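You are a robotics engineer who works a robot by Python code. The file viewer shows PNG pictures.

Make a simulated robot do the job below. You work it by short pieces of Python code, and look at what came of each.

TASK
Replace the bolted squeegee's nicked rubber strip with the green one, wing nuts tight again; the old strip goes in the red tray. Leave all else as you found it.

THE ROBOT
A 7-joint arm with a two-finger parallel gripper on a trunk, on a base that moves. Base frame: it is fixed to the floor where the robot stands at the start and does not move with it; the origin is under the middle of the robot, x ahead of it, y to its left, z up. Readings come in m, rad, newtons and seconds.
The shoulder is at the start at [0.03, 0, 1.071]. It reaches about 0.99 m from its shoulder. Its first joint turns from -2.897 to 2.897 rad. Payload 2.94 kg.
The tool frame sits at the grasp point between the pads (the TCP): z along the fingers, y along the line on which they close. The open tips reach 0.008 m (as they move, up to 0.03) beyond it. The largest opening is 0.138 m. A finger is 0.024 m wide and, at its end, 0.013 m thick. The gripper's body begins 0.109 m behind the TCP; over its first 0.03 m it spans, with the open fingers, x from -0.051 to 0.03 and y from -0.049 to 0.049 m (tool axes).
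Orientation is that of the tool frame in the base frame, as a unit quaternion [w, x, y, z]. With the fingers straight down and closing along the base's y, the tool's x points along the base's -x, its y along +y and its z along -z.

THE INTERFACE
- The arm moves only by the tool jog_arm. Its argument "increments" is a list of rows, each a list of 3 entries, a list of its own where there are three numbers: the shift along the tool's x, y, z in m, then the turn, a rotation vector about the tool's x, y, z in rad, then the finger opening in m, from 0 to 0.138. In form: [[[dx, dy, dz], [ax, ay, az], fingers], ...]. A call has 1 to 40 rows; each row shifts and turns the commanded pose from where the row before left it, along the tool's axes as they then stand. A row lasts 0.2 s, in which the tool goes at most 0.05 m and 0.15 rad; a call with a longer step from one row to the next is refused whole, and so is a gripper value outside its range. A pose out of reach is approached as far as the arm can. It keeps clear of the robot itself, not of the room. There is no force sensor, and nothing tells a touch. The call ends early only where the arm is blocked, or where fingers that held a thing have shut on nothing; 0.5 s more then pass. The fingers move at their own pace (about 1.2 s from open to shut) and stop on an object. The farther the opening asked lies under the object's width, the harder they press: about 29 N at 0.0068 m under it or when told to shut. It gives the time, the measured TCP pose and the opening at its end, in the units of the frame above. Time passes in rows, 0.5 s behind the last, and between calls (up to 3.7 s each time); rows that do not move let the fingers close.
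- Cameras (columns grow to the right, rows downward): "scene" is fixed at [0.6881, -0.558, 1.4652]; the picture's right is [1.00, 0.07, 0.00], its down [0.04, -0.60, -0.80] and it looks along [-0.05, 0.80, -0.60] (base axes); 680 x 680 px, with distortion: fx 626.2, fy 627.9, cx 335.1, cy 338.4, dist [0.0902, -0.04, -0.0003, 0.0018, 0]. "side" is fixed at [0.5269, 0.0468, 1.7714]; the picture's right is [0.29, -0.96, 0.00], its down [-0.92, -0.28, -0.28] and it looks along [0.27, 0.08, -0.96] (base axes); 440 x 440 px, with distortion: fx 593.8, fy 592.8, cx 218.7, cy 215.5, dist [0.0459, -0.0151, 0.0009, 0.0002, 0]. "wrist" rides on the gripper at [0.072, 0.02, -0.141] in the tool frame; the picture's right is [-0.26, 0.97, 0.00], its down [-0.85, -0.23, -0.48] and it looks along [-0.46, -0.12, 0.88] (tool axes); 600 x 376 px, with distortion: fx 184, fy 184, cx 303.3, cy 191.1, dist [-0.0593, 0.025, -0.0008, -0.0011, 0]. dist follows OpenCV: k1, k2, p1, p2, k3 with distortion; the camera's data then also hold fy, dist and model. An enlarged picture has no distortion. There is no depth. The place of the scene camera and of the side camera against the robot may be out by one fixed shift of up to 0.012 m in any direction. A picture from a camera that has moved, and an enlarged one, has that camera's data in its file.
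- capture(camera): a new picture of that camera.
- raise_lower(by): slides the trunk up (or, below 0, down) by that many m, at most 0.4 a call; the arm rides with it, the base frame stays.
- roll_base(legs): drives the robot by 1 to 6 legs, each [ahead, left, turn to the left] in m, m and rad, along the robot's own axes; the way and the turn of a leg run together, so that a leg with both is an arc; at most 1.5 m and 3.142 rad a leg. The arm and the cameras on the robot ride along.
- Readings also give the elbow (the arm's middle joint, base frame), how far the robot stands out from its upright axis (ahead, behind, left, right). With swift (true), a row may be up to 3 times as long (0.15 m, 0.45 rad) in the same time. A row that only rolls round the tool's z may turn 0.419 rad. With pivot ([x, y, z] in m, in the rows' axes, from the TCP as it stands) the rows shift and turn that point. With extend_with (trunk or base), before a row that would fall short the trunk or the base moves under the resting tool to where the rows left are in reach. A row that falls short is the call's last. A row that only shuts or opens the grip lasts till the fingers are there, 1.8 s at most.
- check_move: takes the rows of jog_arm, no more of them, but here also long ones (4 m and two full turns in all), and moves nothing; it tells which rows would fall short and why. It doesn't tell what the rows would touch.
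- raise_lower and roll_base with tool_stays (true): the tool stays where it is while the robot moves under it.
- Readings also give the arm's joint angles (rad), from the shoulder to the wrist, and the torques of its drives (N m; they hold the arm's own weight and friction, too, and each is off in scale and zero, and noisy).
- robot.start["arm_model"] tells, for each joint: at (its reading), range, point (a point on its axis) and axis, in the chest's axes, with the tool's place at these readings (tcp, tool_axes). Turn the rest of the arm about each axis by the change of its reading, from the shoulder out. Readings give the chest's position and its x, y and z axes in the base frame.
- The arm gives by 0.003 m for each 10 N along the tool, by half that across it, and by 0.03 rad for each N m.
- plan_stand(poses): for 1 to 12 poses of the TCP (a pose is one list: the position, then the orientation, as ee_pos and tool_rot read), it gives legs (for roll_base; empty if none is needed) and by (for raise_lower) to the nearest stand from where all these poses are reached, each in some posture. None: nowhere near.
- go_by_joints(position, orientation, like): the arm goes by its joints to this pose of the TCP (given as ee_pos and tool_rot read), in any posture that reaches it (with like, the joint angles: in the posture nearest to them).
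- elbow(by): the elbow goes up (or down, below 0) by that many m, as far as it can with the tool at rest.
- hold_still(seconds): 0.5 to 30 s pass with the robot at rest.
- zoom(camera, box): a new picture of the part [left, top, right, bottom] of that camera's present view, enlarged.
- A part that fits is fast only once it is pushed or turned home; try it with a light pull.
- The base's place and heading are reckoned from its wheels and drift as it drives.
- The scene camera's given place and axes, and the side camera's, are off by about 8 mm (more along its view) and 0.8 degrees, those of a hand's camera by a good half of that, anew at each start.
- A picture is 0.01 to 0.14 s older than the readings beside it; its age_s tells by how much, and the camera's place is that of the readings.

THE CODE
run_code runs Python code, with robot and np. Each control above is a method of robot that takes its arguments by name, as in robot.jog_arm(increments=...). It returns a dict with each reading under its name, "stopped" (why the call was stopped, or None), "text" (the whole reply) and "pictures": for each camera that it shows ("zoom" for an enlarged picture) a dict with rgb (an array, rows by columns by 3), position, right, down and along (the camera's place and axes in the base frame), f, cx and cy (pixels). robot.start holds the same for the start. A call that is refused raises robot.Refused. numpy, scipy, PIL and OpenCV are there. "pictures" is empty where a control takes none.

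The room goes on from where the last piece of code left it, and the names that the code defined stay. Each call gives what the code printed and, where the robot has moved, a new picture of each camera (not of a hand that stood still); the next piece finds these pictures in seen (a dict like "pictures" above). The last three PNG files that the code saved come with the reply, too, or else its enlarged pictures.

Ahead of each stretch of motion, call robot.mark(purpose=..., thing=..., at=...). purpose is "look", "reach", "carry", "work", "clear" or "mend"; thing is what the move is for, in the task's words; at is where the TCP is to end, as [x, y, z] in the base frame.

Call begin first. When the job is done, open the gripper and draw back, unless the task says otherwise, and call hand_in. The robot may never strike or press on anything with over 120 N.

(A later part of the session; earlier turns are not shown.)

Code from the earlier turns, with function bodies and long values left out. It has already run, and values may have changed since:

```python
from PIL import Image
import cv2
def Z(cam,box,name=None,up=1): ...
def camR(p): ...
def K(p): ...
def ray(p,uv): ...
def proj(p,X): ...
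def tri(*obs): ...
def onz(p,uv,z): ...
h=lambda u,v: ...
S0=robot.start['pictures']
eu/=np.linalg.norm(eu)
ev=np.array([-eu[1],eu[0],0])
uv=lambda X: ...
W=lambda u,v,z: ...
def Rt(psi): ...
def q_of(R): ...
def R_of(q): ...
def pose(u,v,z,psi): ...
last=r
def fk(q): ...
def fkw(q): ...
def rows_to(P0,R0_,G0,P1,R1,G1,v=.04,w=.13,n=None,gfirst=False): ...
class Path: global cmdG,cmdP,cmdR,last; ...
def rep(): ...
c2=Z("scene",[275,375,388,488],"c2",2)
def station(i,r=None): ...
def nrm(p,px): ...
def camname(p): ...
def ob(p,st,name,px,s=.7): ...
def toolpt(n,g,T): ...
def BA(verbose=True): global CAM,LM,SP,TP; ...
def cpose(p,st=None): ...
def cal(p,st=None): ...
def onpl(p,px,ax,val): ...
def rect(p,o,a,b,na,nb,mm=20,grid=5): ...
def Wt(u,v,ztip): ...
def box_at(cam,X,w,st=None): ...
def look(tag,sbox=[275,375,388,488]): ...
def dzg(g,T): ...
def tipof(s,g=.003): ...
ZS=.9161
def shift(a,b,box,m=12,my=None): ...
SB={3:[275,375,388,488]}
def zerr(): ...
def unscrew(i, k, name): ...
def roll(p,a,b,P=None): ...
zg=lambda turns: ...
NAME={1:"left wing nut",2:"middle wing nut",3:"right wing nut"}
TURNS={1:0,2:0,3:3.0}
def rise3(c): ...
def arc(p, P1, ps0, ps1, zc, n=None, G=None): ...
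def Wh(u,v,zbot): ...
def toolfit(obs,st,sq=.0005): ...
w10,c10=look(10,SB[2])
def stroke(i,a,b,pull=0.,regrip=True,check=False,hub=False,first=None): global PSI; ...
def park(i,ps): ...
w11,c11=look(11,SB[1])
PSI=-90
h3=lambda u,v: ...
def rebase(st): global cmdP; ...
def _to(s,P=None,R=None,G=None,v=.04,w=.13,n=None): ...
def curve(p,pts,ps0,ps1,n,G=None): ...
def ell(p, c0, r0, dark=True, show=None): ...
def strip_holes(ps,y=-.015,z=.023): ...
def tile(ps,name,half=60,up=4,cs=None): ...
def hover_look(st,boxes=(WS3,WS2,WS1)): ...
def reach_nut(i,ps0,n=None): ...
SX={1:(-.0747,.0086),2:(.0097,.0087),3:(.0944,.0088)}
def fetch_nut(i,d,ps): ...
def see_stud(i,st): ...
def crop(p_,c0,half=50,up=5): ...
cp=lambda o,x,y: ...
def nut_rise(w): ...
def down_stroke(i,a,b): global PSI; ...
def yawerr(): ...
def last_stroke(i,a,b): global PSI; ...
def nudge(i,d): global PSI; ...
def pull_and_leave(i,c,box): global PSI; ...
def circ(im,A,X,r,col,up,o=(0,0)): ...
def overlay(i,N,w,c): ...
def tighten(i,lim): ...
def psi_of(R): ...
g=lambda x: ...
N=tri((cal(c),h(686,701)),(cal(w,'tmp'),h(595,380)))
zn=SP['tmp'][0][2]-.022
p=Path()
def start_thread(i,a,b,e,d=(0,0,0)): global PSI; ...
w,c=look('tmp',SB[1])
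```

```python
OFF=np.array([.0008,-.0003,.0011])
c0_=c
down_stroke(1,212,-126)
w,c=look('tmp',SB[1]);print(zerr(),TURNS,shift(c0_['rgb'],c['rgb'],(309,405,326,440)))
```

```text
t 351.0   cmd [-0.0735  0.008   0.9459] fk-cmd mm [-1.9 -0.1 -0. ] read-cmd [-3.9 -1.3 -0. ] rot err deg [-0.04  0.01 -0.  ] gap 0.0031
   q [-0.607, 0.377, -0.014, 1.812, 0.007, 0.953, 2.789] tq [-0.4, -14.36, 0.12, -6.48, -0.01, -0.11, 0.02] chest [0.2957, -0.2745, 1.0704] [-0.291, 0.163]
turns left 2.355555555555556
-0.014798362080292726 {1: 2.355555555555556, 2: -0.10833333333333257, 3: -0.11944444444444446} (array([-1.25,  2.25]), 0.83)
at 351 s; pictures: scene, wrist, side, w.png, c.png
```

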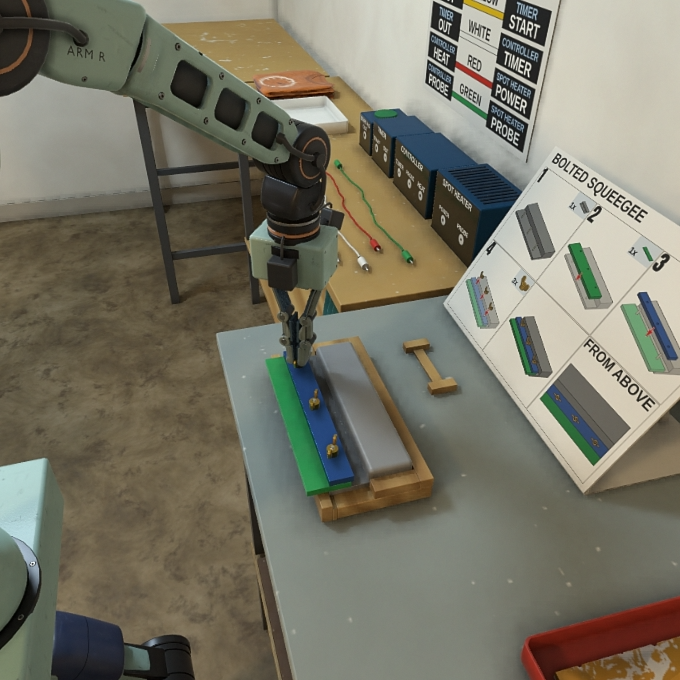

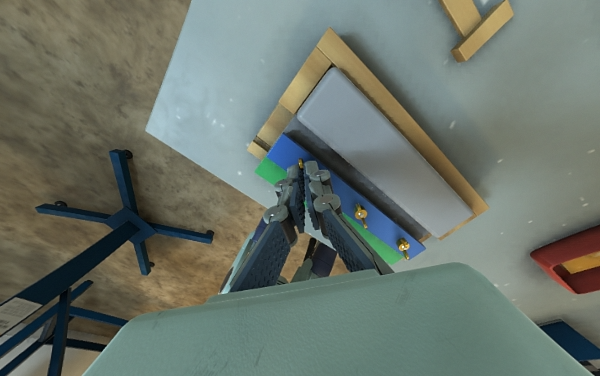

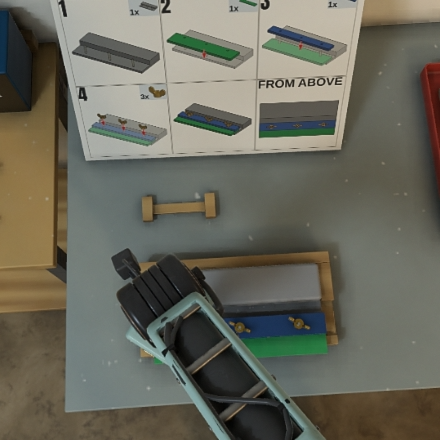

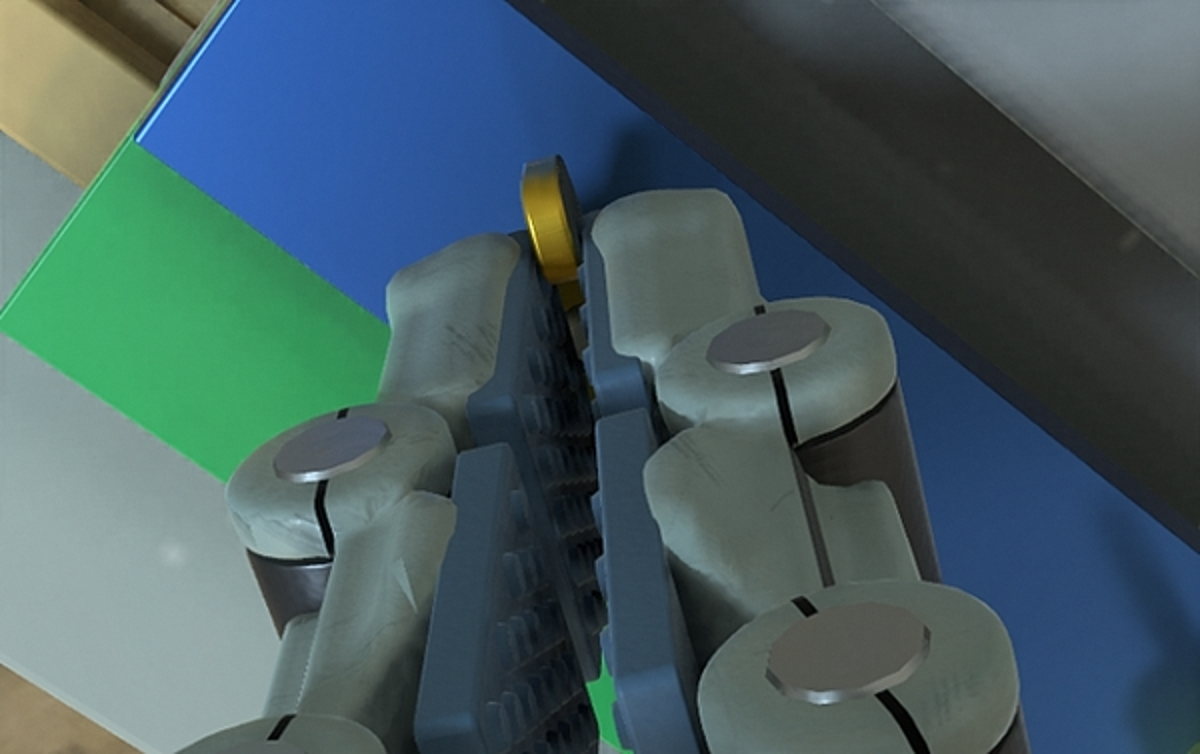

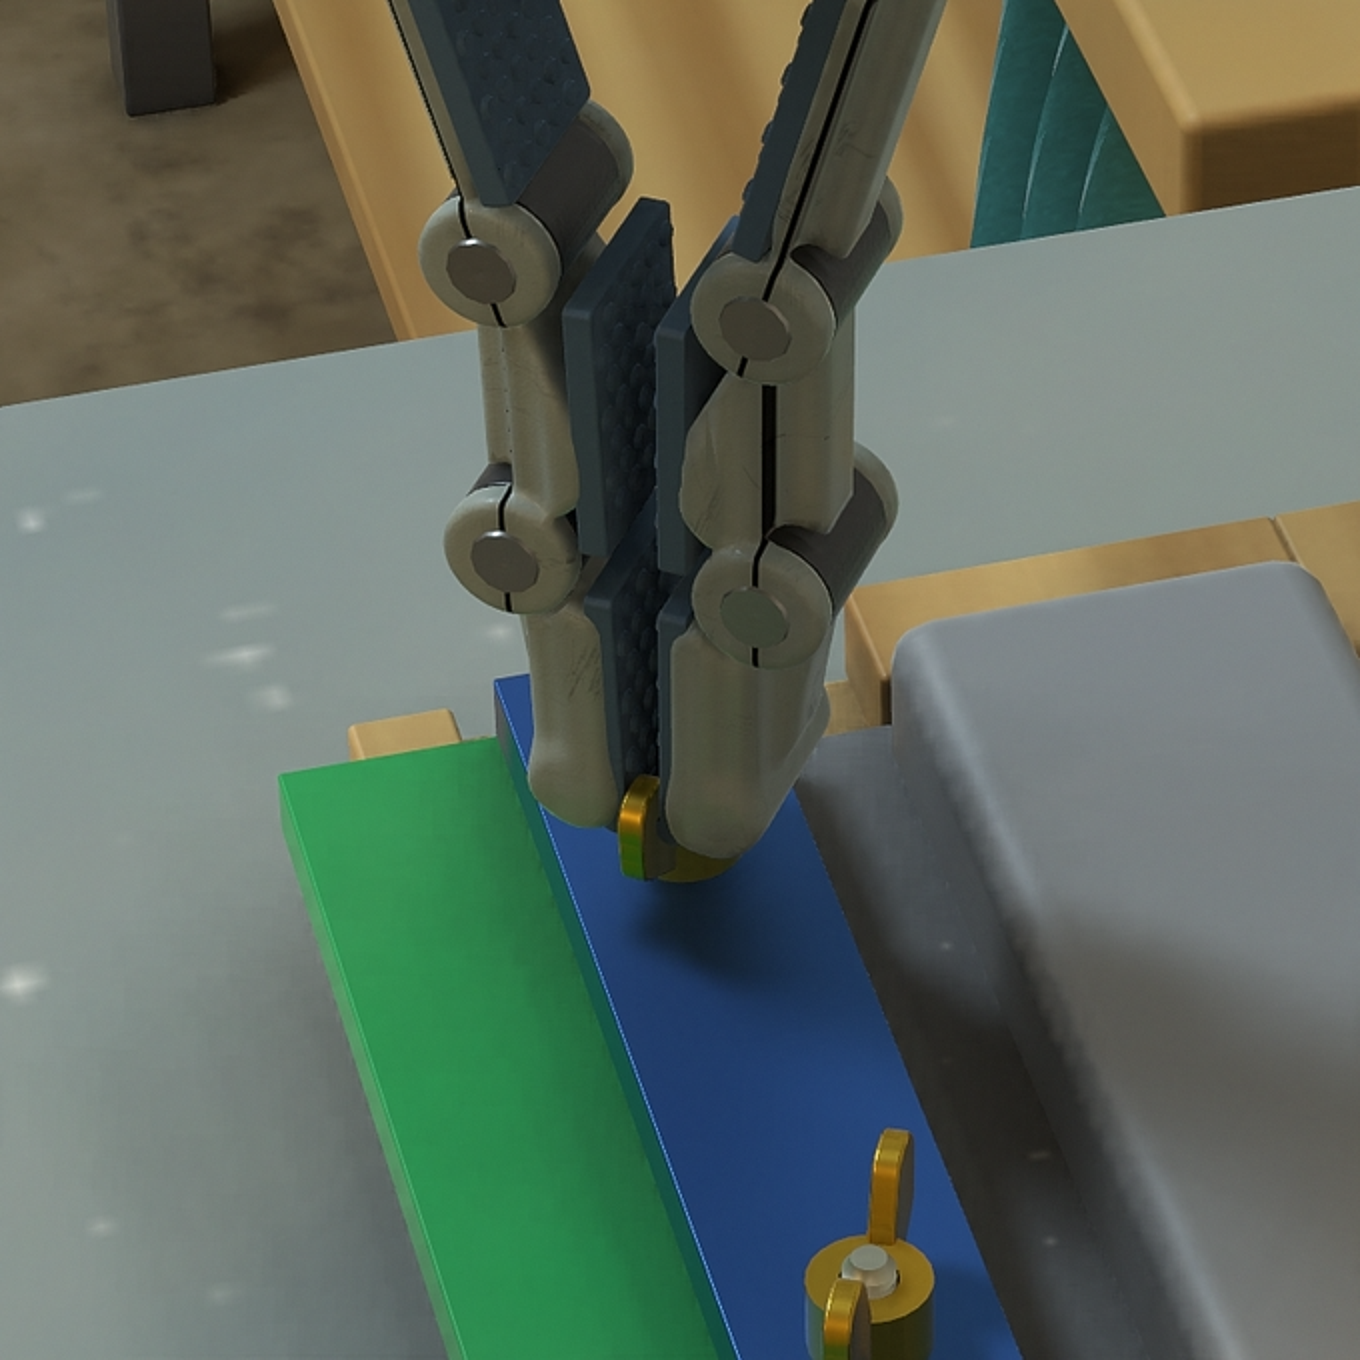

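```python
OFF=np.array([.0008,-.0003,.0007])
for k in range(2):
    c0_=c
    down_stroke(1,212,-126)
    w,c=look('tmp',SB[1]);a=shift(c0_['rgb'],c['rgb'],(305,420,335,445));print('sunk px',a,zerr())
    assert a[0][1]>1.7
last_stroke(1,PSI+180,-88)
print(TURNS[1]*360,last['joint torques'][6],yawerr(),last['finger_gap'])
w,c=look('tmp',SB[1])
```

```text
t 359.3   cmd [-0.0735  0.008   0.9446] fk-cmd mm [-1.6 -0.6 -0.8] read-cmd [-3.3 -1.  -1. ] rot err deg [0.   0.17 0.01] gap 0.0031
   q [-0.62, 0.377, -0.031, 1.819, 0.017, 0.944, 2.78] tq [-0.59, -14.08, 0.29, -6.97, -0.12, 0.06, 0.08] chest [0.2956, -0.2746, 1.0707] [-0.291, 0.163]
turns left 1.3555555555555563
sunk px (array([-0.75,  3.  ]), 0.99) -0.7909470501200611
t 367.3   cmd [-0.0735  0.008   0.9446] fk-cmd mm [-1.   0.1  0.2] read-cmd [-3.6 -0.8 -1. ] rot err deg [0.08 0.28 0.  ] gap 0.0031
   q [-0.628, 0.375, -0.044, 1.819, 0.024, 0.944, 2.772] tq [-0.42, -14.56, -0.11, -6.78, -0.26, -0.19, 0.06] chest [0.2956, -0.2746, 1.0701] [-0.291, 0.163]
turns left 0.3555555555555563
sunk px (array([0.  , 3.25]), 0.99) 0.21555033827180825
t 372.7   cmd [-0.0735  0.008   0.9443] fk-cmd mm [-2.4  0.5  0.6] read-cmd [-4.6 -0.2 -0.6] rot err deg [0.41 0.3  0.5 ] gap 0.0031
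   q [-0.529, 0.375, 0.082, 1.82, -0.037, 0.939, 2.154] tq [0.39, -13.6, 0.07, -5.5, -0.04, 0.05, 0.1] chest [0.2955, -0.2745, 1.0706] [-0.291, 0.163]
-13.99999999999973 0.1 0.4996176860997289 0.0031
at 373 s; pictures: scene, wrist, side, w.png, c.png
```

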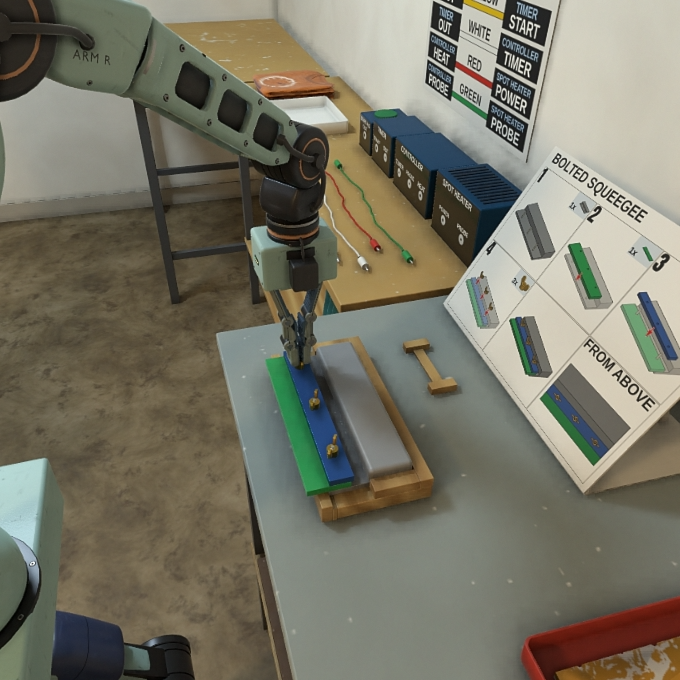

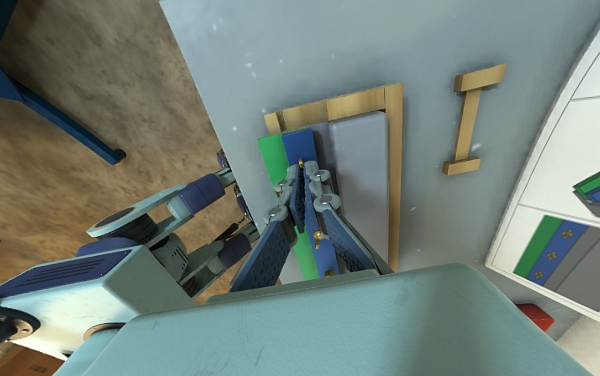

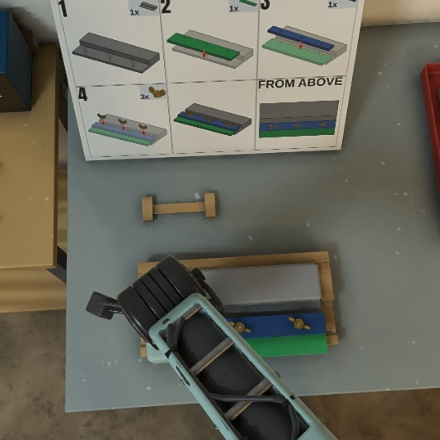

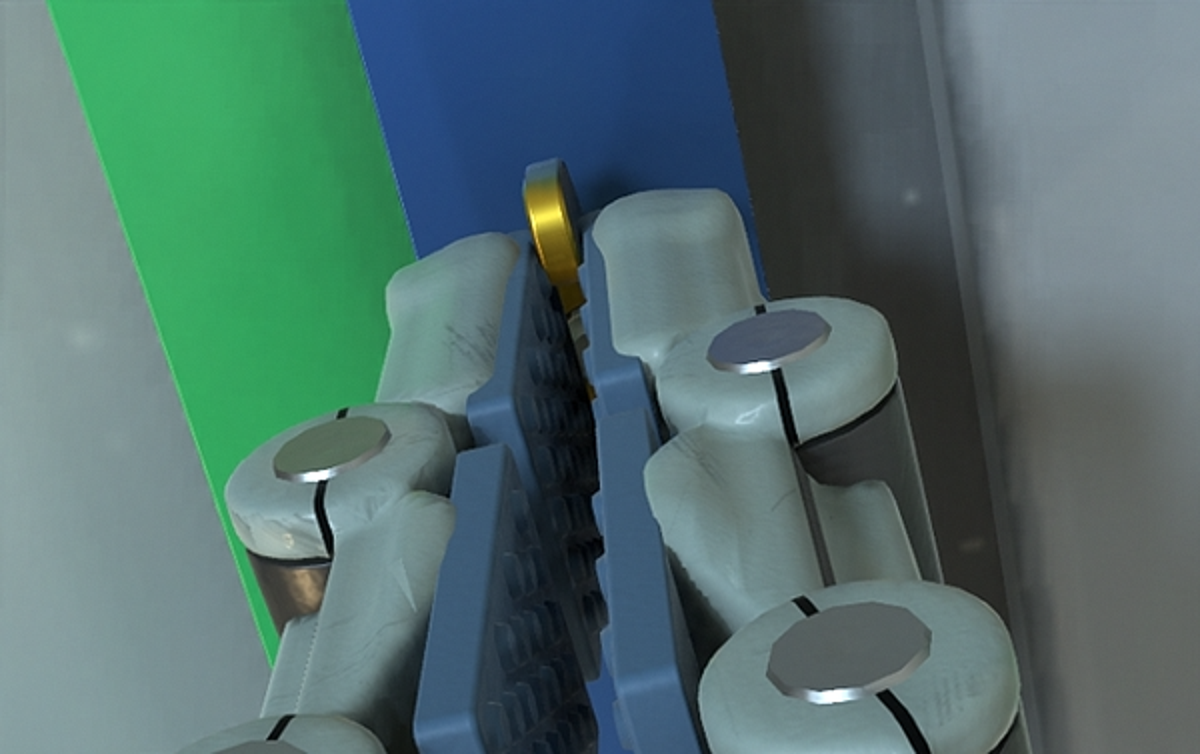

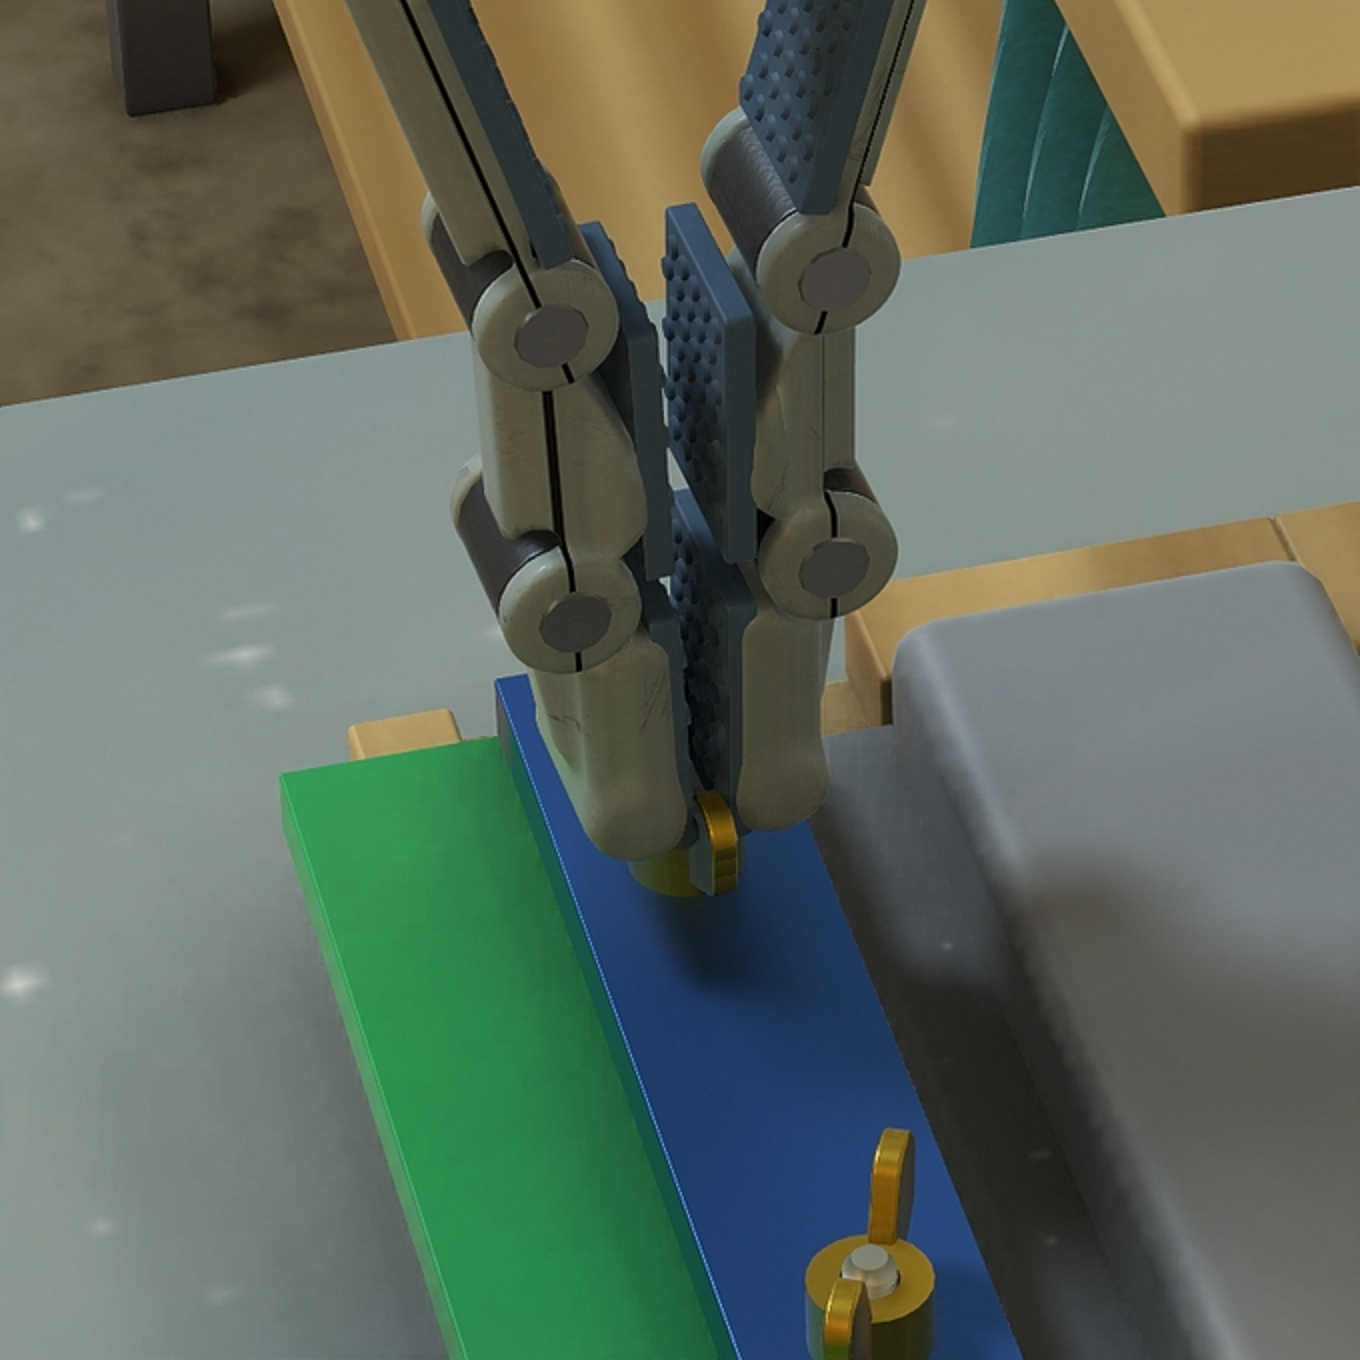

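```python
print(tighten(1,-131))
w,c=look('tmp',SB[1])
```

```text
t 373.5   cmd [-0.0735  0.008   0.9443] fk-cmd mm [-1.2  0.3 -0.5] read-cmd [-4.6 -0.1 -0.6] rot err deg [0.13 0.18 0.72] gap 0.0031
   q [-0.569, 0.377, 0.03, 1.819, -0.012, 0.942, 2.389] tq [-0.03, -14.34, -0.04, -6.04, -0.04, 0.38, 0.33] chest [0.2956, -0.2744, 1.0705] [-0.291, 0.163]
   psi -103 left deg -29.0 torque 0.33 yaw lag 0.72 gap 0.0031
t 374.1   cmd [-0.0735  0.008   0.9443] fk-cmd mm [-1.8  0.5  0.4] read-cmd [-4.6 -0.1 -0.6] rot err deg [0.29 0.22 0.63] gap 0.0036
   q [-0.585, 0.375, 0.012, 1.819, -0.005, 0.941, 2.473] tq [0.14, -12.65, -0.57, -5.72, -0.15, 0.4, 0.39] chest [0.2955, -0.2746, 1.0706] [-0.291, 0.163]
   psi -108 left deg -34.0 torque 0.39 yaw lag 0.63 gap 0.0036
t 374.7   cmd [-0.0735  0.008   0.9443] fk-cmd mm [-1.9  0.6 -0.1] read-cmd [-4.6  0.  -0.6] rot err deg [-0.12  0.23  0.87] gap 0.0036
   q [-0.595, 0.38, -0.003, 1.813, 0.007, 0.948, 2.545] tq [0.29, -13.65, 0.27, -5.68, 0.25, -0.13, 0.44] chest [0.2956, -0.2748, 1.0706] [-0.291, 0.163]
   psi -113 left deg -39.0 torque 0.44 yaw lag 0.87 gap 0.0036
t 375.2   cmd [-0.0735  0.008   0.9443] fk-cmd mm [-2.1  0.2 -0.2] read-cmd [-4.5  0.  -0.6] rot err deg [-0.04  0.22  1.13] gap 0.0036
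   q [-0.611, 0.379, -0.021, 1.815, 0.014, 0.946, 2.623] tq [0.01, -14.46, 0.2, -6.17, 0.46, -0.27, 0.46] chest [0.2957, -0.2746, 1.0705] [-0.291, 0.163]
   psi -118 left deg -44.0 torque 0.46 yaw lag 1.13 gap 0.0036
t 375.6   cmd [-0.0735  0.008   0.9443] fk-cmd mm [-1.5  0.2 -0.8] read-cmd [-4.5  0.  -0.6] rot err deg [0.04 0.12 1.16] gap 0.0036
   q [-0.625, 0.379, -0.038, 1.817, 0.019, 0.944, 2.705] tq [-0.31, -13.26, -0.02, -6.23, 0.34, 0.0, 0.58] chest [0.2956, -0.2747, 1.0706] [-0.291, 0.163]
   psi -123 left deg -49.0 torque 0.58 yaw lag 1.16 gap 0.0036
True
at 376 s; pictures: scene, wrist, side, w.png, c.png
```

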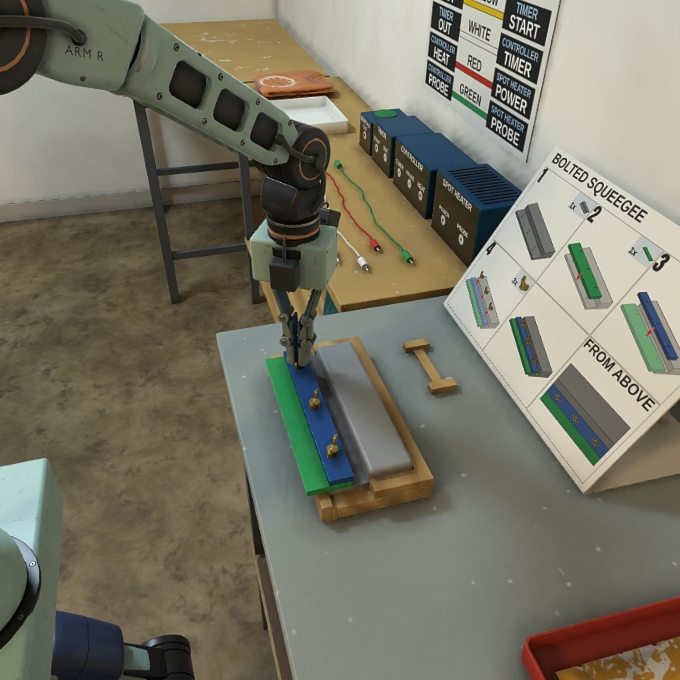

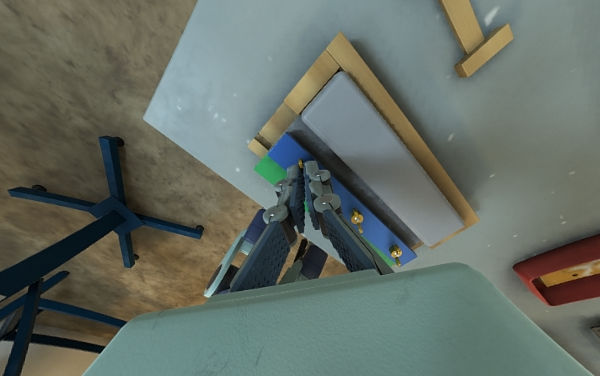

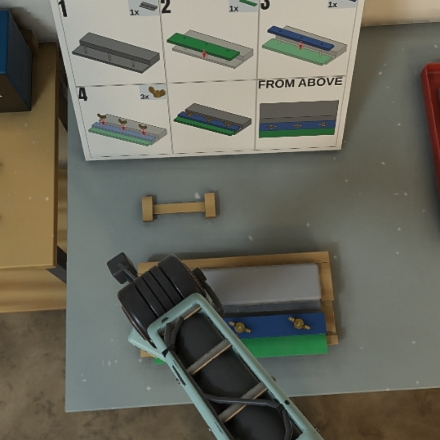

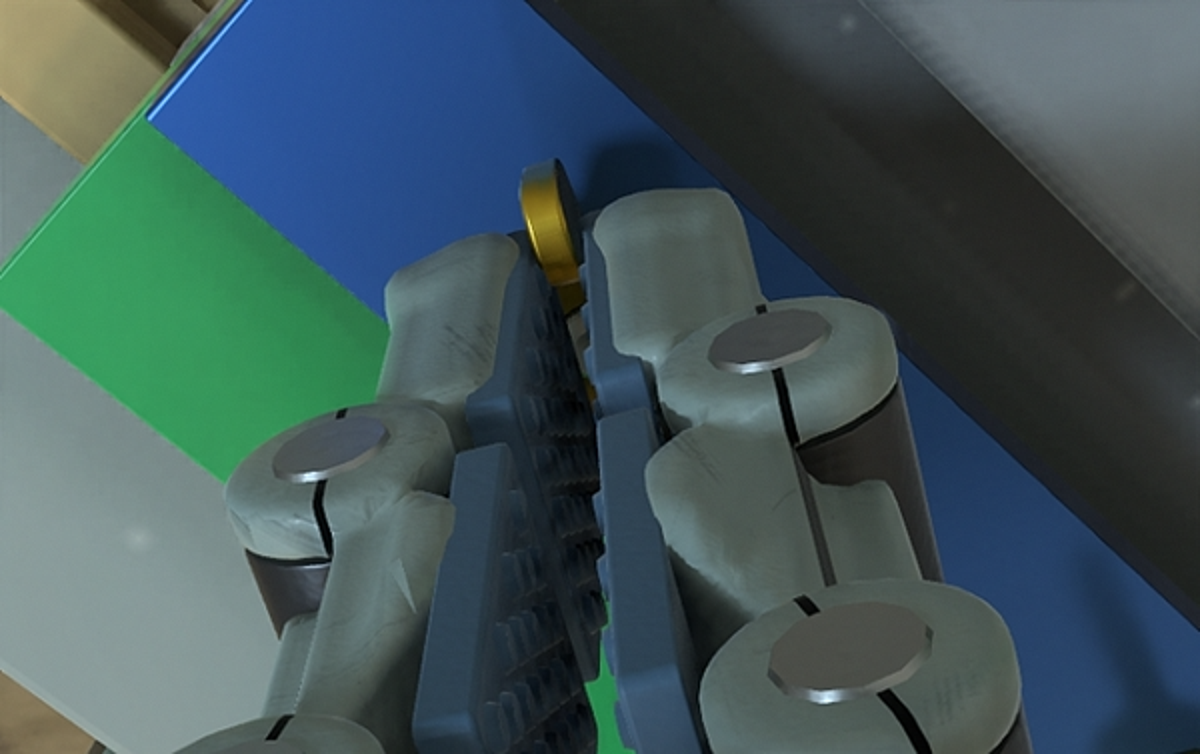

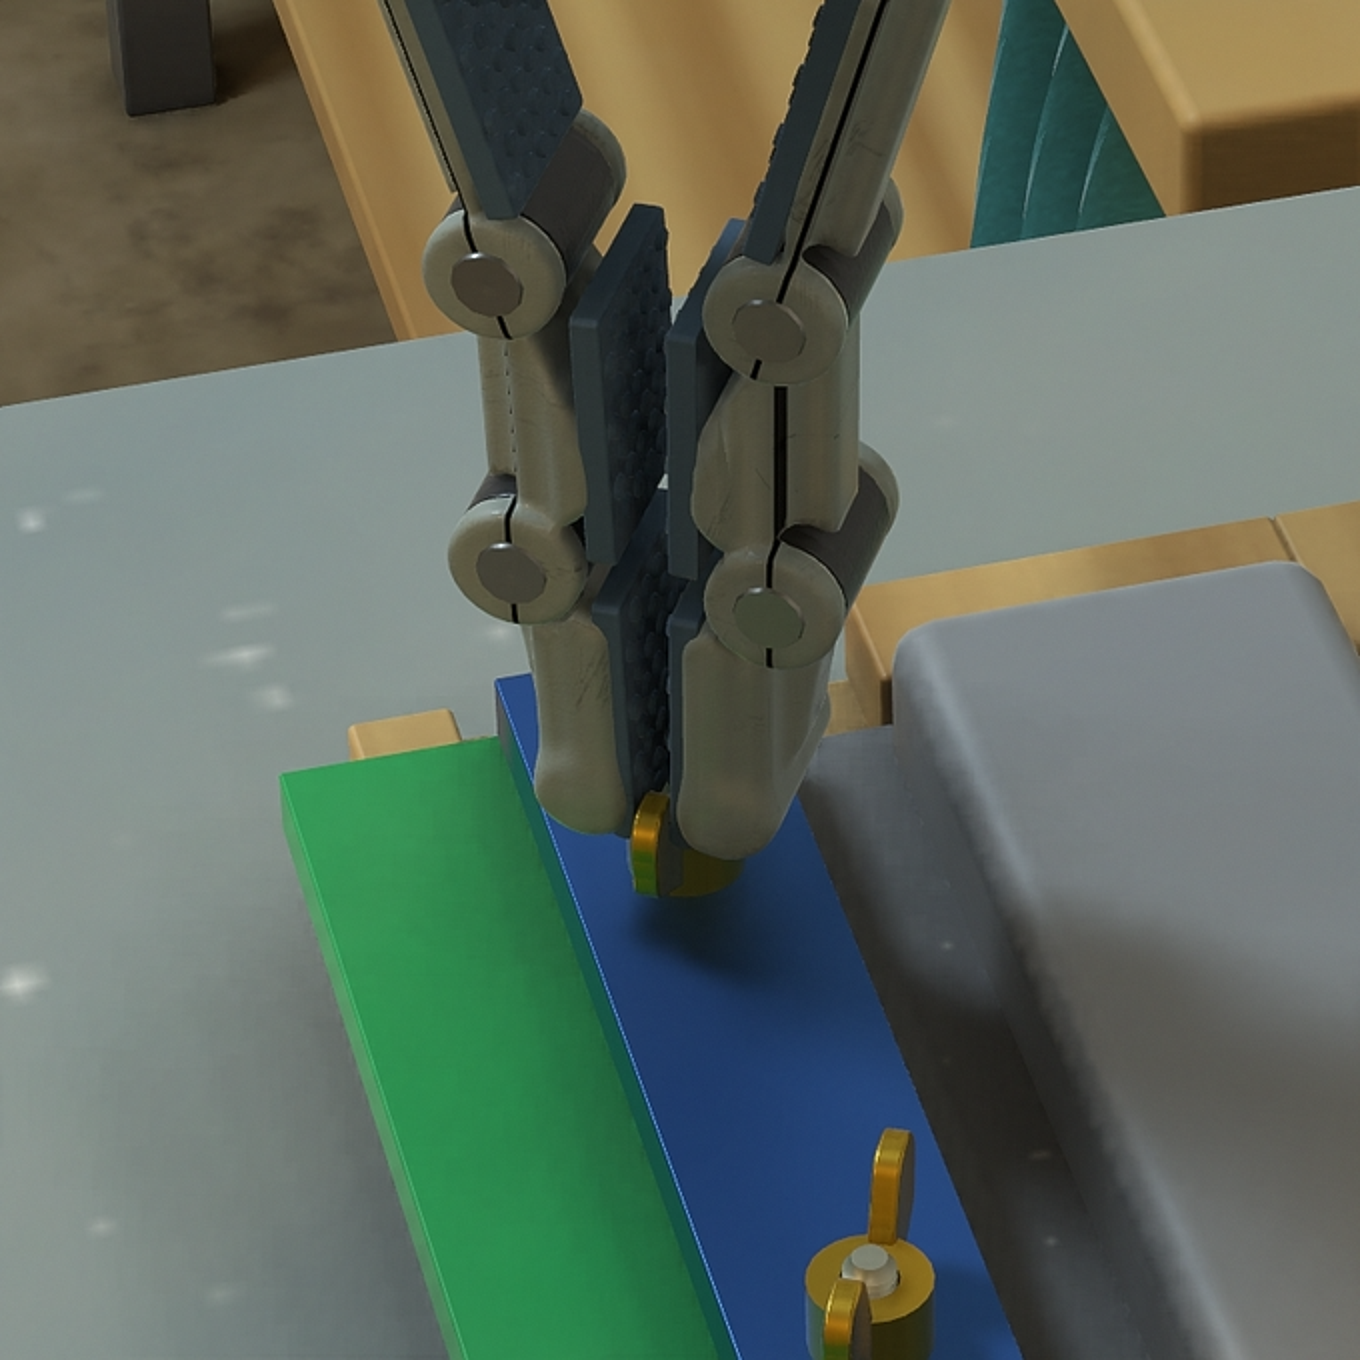

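```python
Path().by(dz=.0022,R=Rt(PSI+1),n=2).go("work",NAME[1]);PSI+=1
c_=Z("scene",SB[1]);a=shift(c['rgb'],c_['rgb'],(313,422,340,451));print('nut shift under pull',a)
assert abs(a[0][1])<2
p=Path().to(G=.03).by(dz=.02,n=2)
E=W(.06,-.12,1.12)
curve(p,[p.P+[0,0,.10],E],PSI,-90,9,G=.08)
r=robot.check_move(increments=p.rows);print(r['text']);assert 'every row' in r['text']
p.go("clear","squeegee")
rows=[[],[]]
for i,old,(x,y) in((1,c11,(342,405)),(2,c10,None or (0,0)),(3,c2,(346,450))):
    new=Z("scene",SB[i])
    if i==2: x,y=proj(cal(new),np.array([*SX[2],ZS-.004]))[0].astype(int)
    for k,im in enumerate((old,new)): rows[k].append(cv2.resize(im['rgb'][y-55:y+55,x-50:x+50],None,fx=6,fy=6,interpolation=cv2.INTER_CUBIC))
Image.fromarray(g(np.vstack([np.hstack(r) for r in rows]))).save('k.png')
s=Z("side",[130,210,350,430],"s",3)
c=Z("scene",[245,325,450,530],"c",2)
```

```text
t 376.2   cmd [-0.0735  0.008   0.9465] fk-cmd mm [-1.6  0.4 -1.7] read-cmd [-4.5  0.  -2.8] rot err deg [0.23 0.25 0.33] gap 0.0036
   q [-0.625, 0.375, -0.038, 1.819, 0.019, 0.942, 2.702] tq [0.75, -15.25, -0.23, -6.59, -0.04, 0.52, 0.28] chest [0.2958, -0.2742, 1.0705] [-0.291, 0.163]
nut shift under pull (array([-0.75, -0.25]), 0.98)
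every row is in reach
t 380.3   cmd [ 0.06 -0.12  1.12] fk-cmd mm [-1.4 -0.3 -1.3] read-cmd [-5.1 -1.3 -1.2] rot err deg [0.14 0.27 0.26] gap 0.0797
   q [-0.892, -0.283, -0.342, 2.035, -0.093, 1.37, 2.147] tq [-0.06, -4.19, 1.31, -9.16, 0.08, -0.12, -0.04] chest [0.2963, -0.2744, 1.0702] [-0.291, 0.163]
at 380 s; pictures: scene, wrist, side, k.png, s.png, c.png
```

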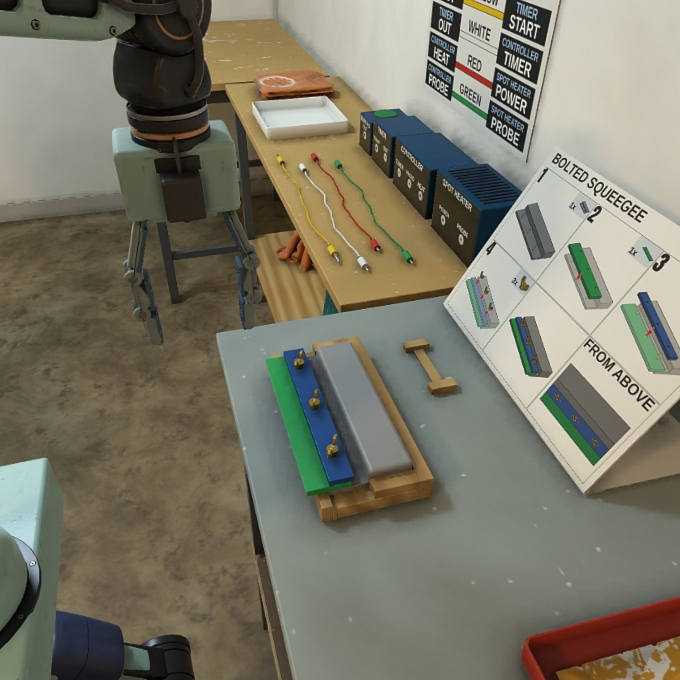

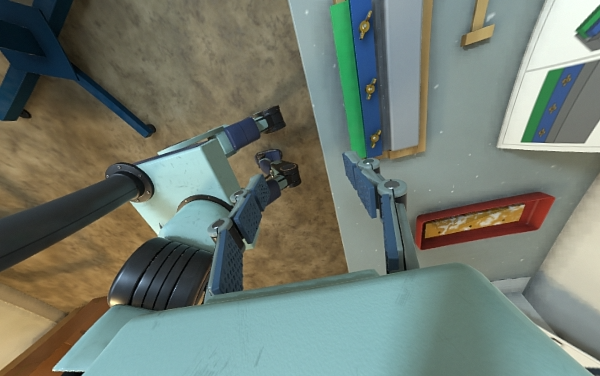

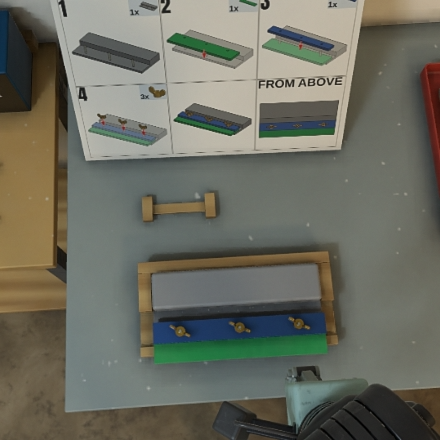

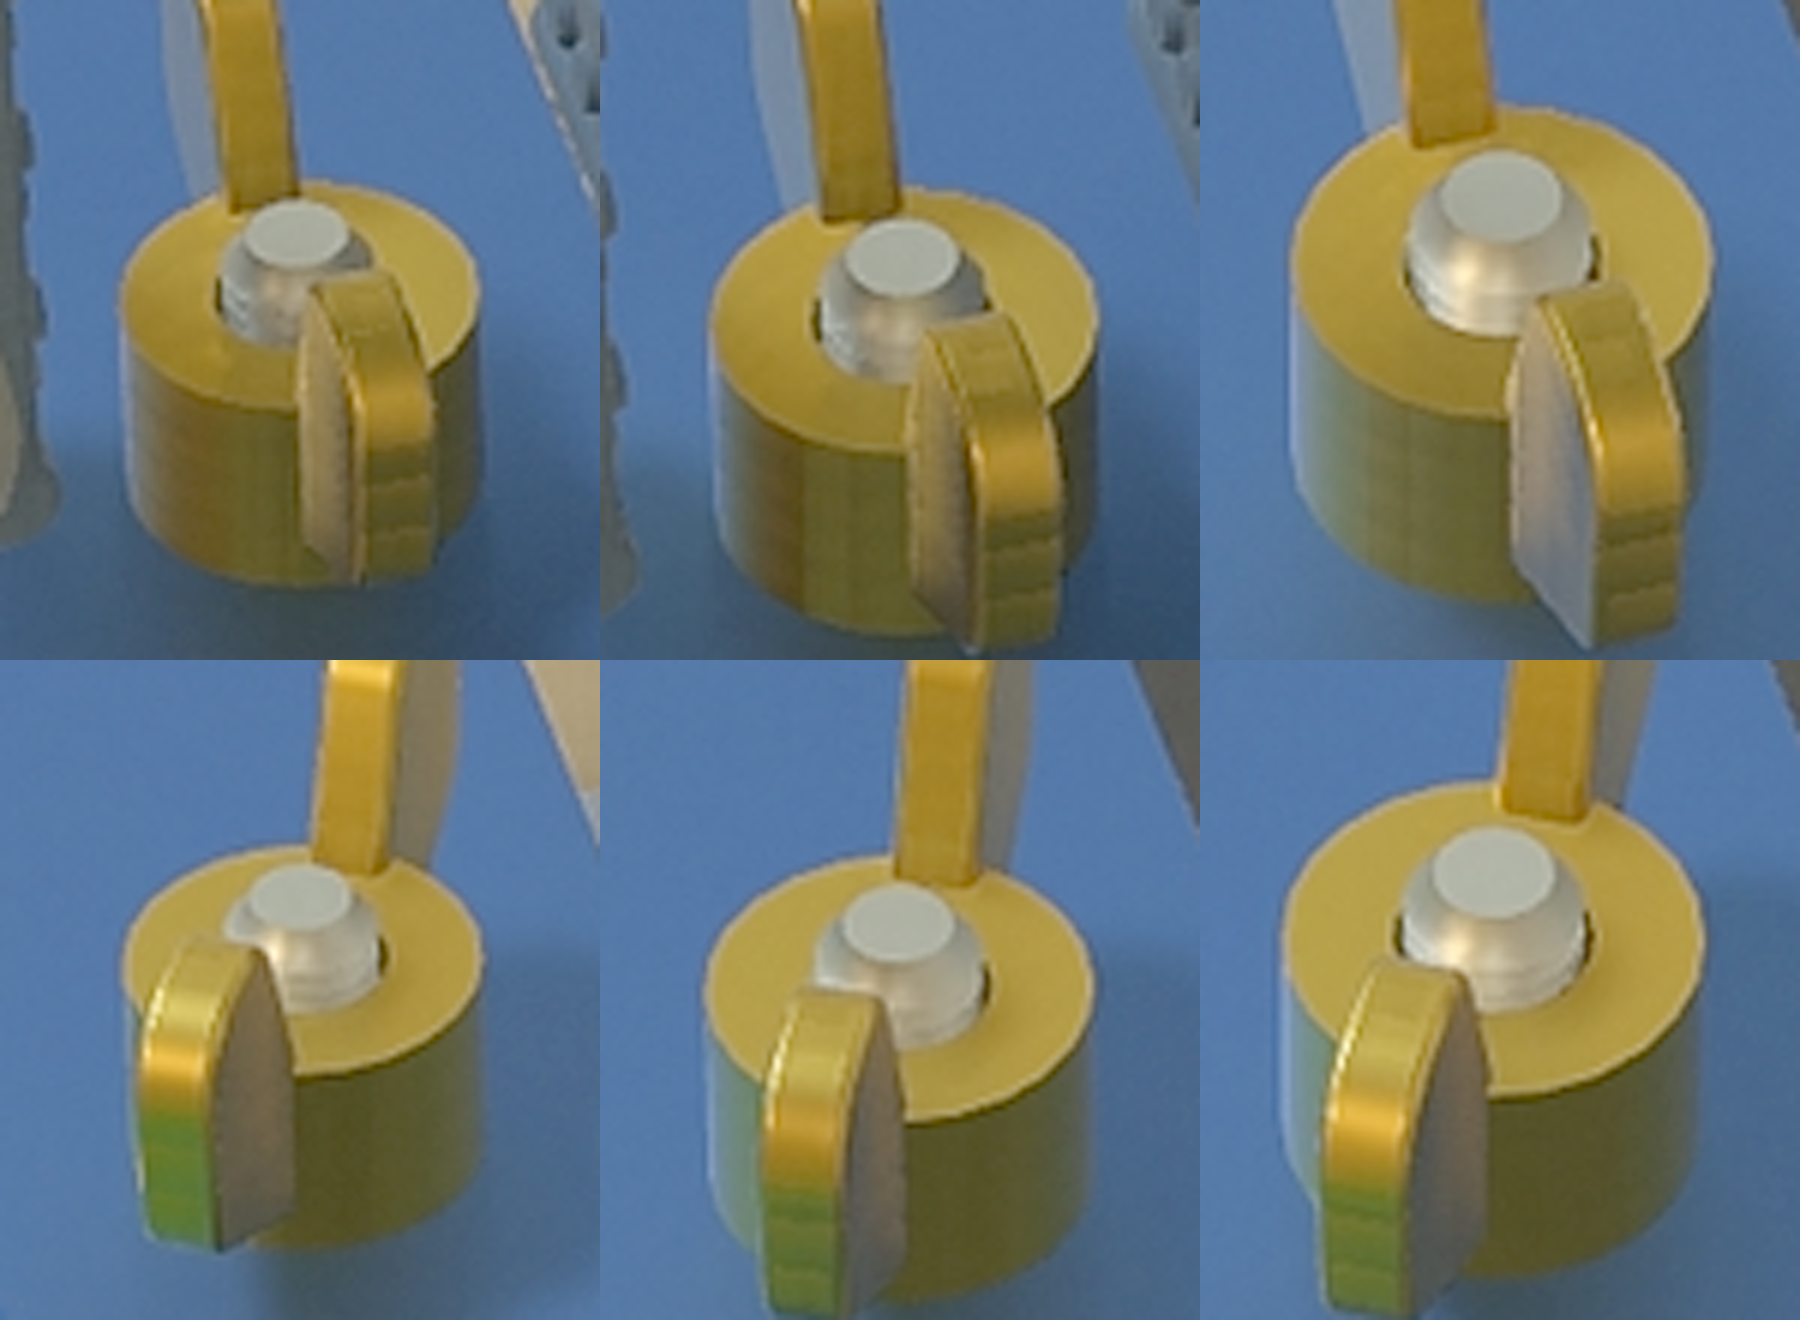

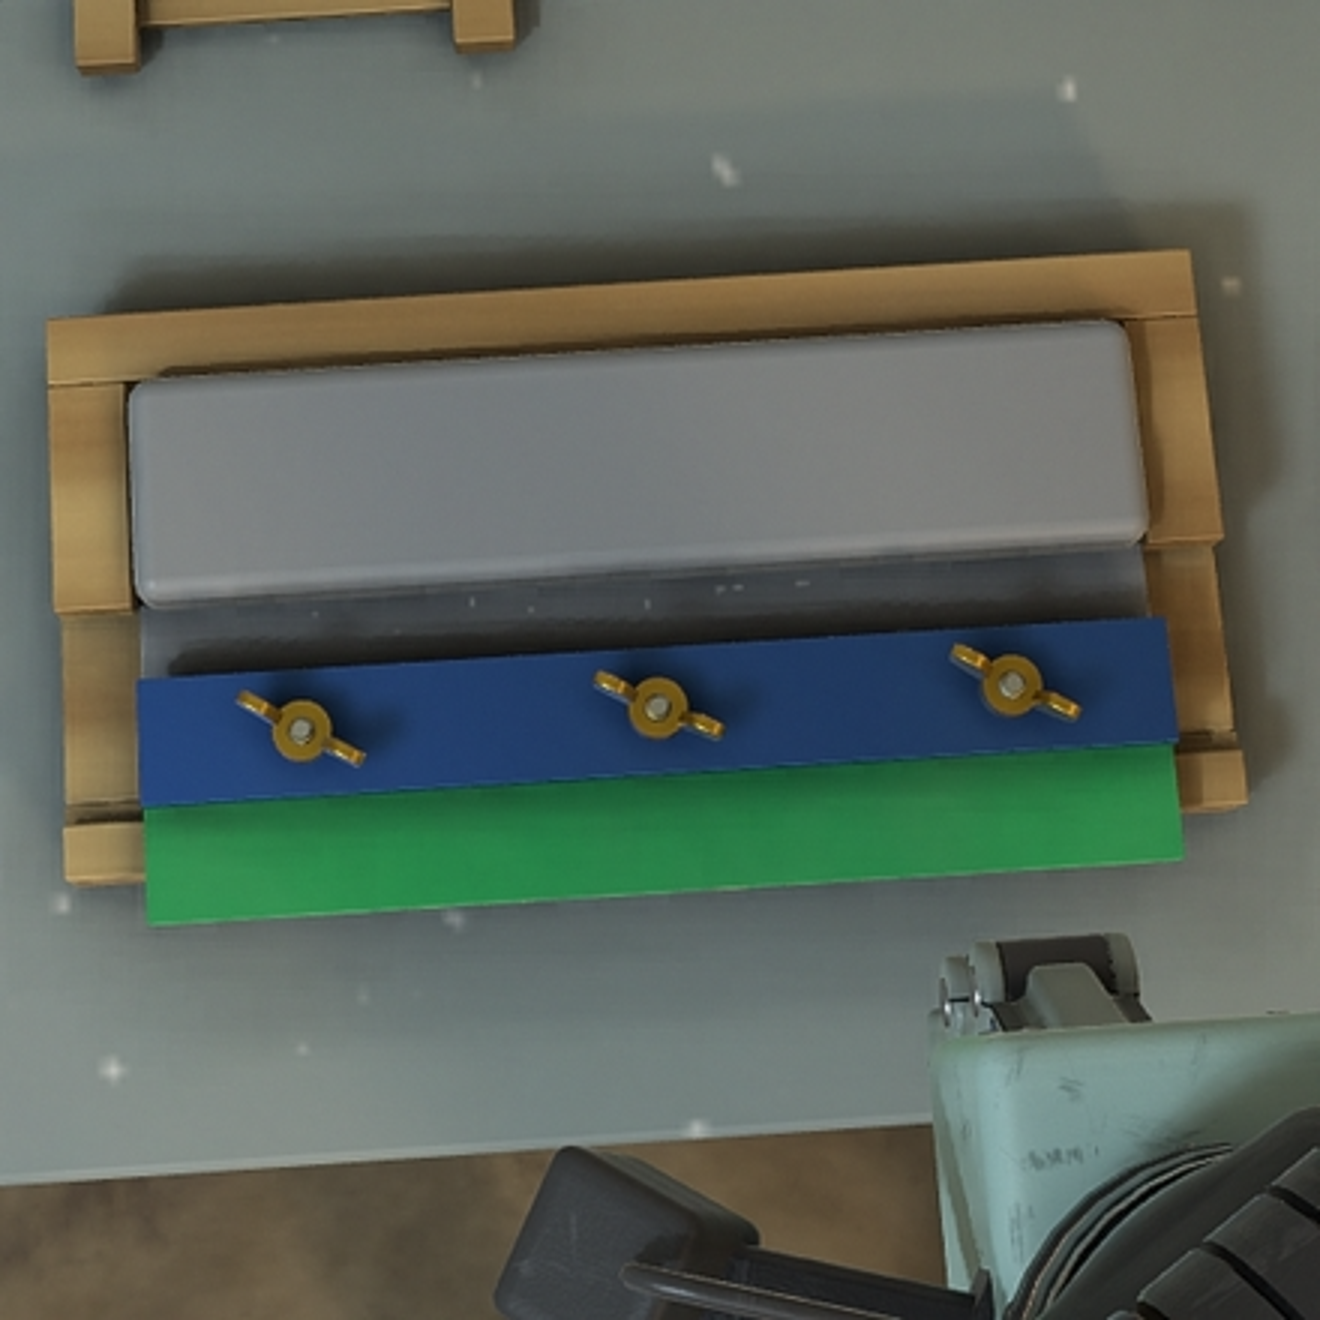

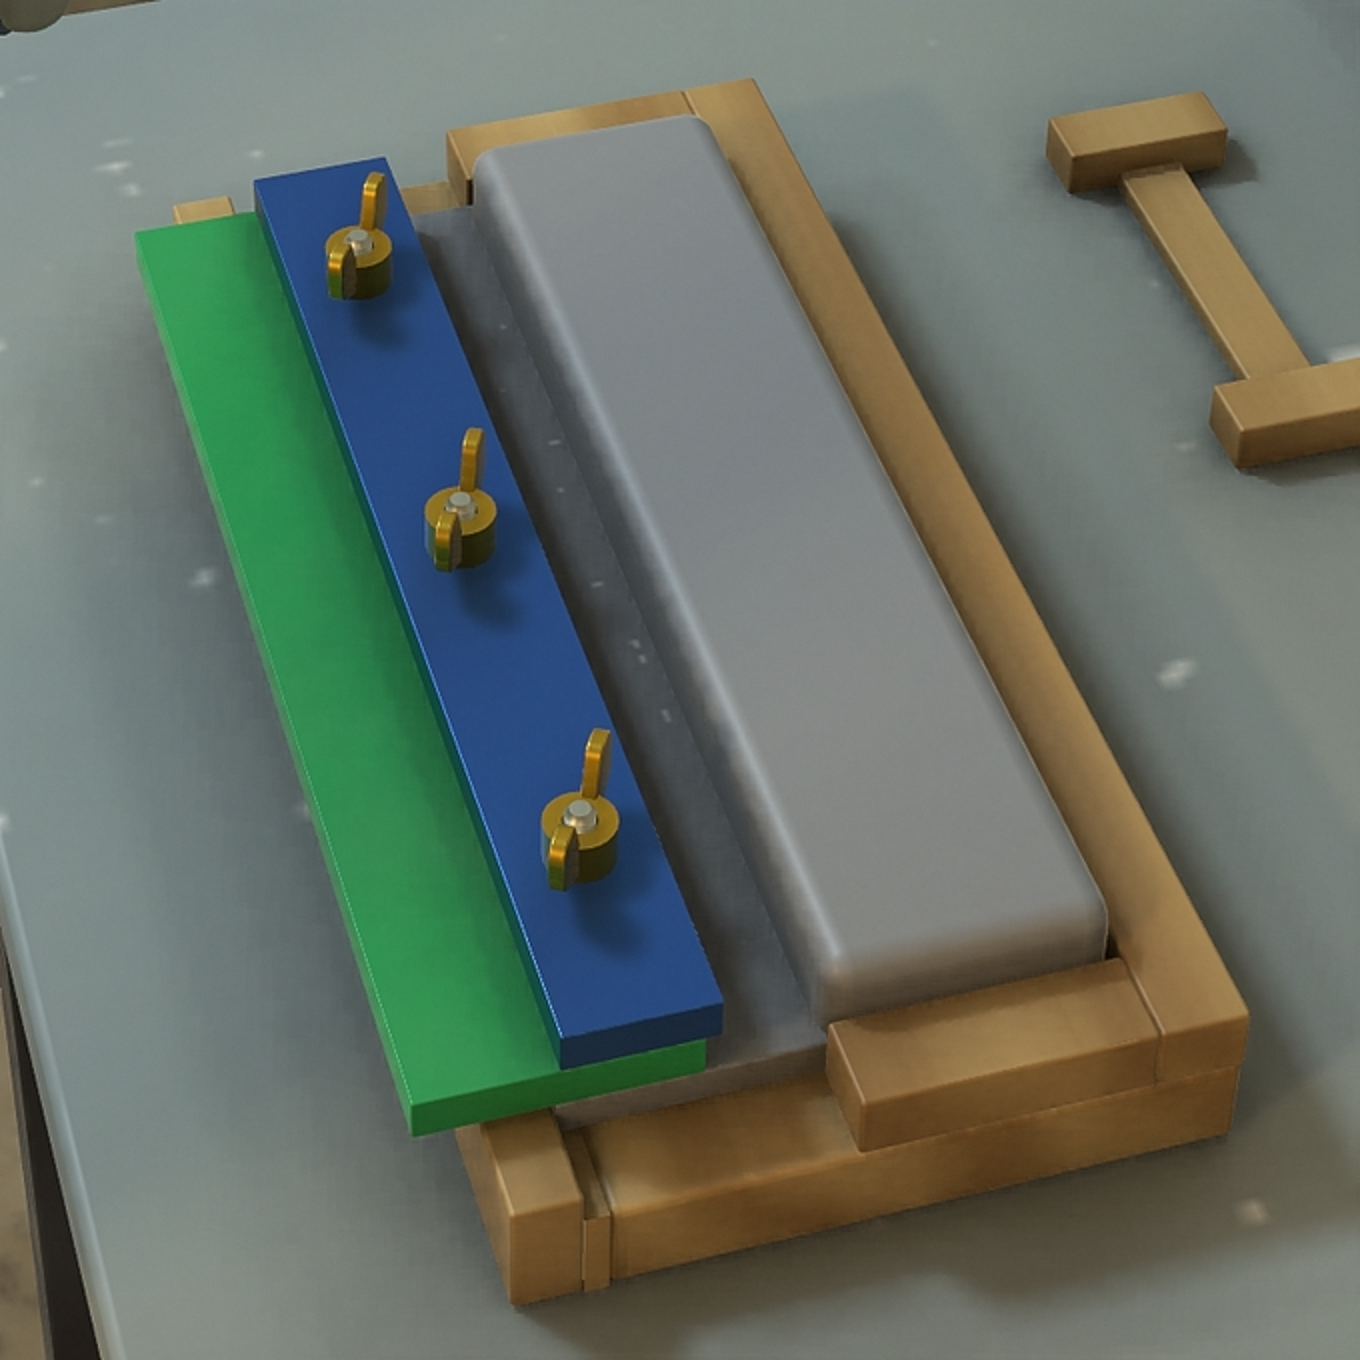

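```python
t=Z("wrist",[400,165,570,272],"t",2)
a=robot.capture(camera='scene')['pictures']['scene']['rgb'];b=robot.capture(camera='side')['pictures']['side']['rgb']
Image.fromarray(np.hstack([S0['scene']['rgb'],a])).save('a.png')
Image.fromarray(cv2.resize(np.hstack([S0['side']['rgb'],b]),None,fx=1.6,fy=1.6,interpolation=cv2.INTER_CUBIC)).save('b.png')
for n,bx in dict(tray=(520,620,560,665),stand=(400,335,462,398),sheet=(520,380,640,490),cradle=(330,498,436,524),leads=(290,170,420,275)).items():
    print(n,shift(S0['scene']['rgb'],a,bx))
```

```text
tray (array([-1.,  0.]), 0.99)
stand (array([ 12., -12.]), 0.14)
sheet (array([0., 0.]), 1.0)
cradle (array([0., 0.]), 1.0)
leads (array([0., 0.]), 1.0)
at 380 s; pictures: t.png, a.png, b.png
```

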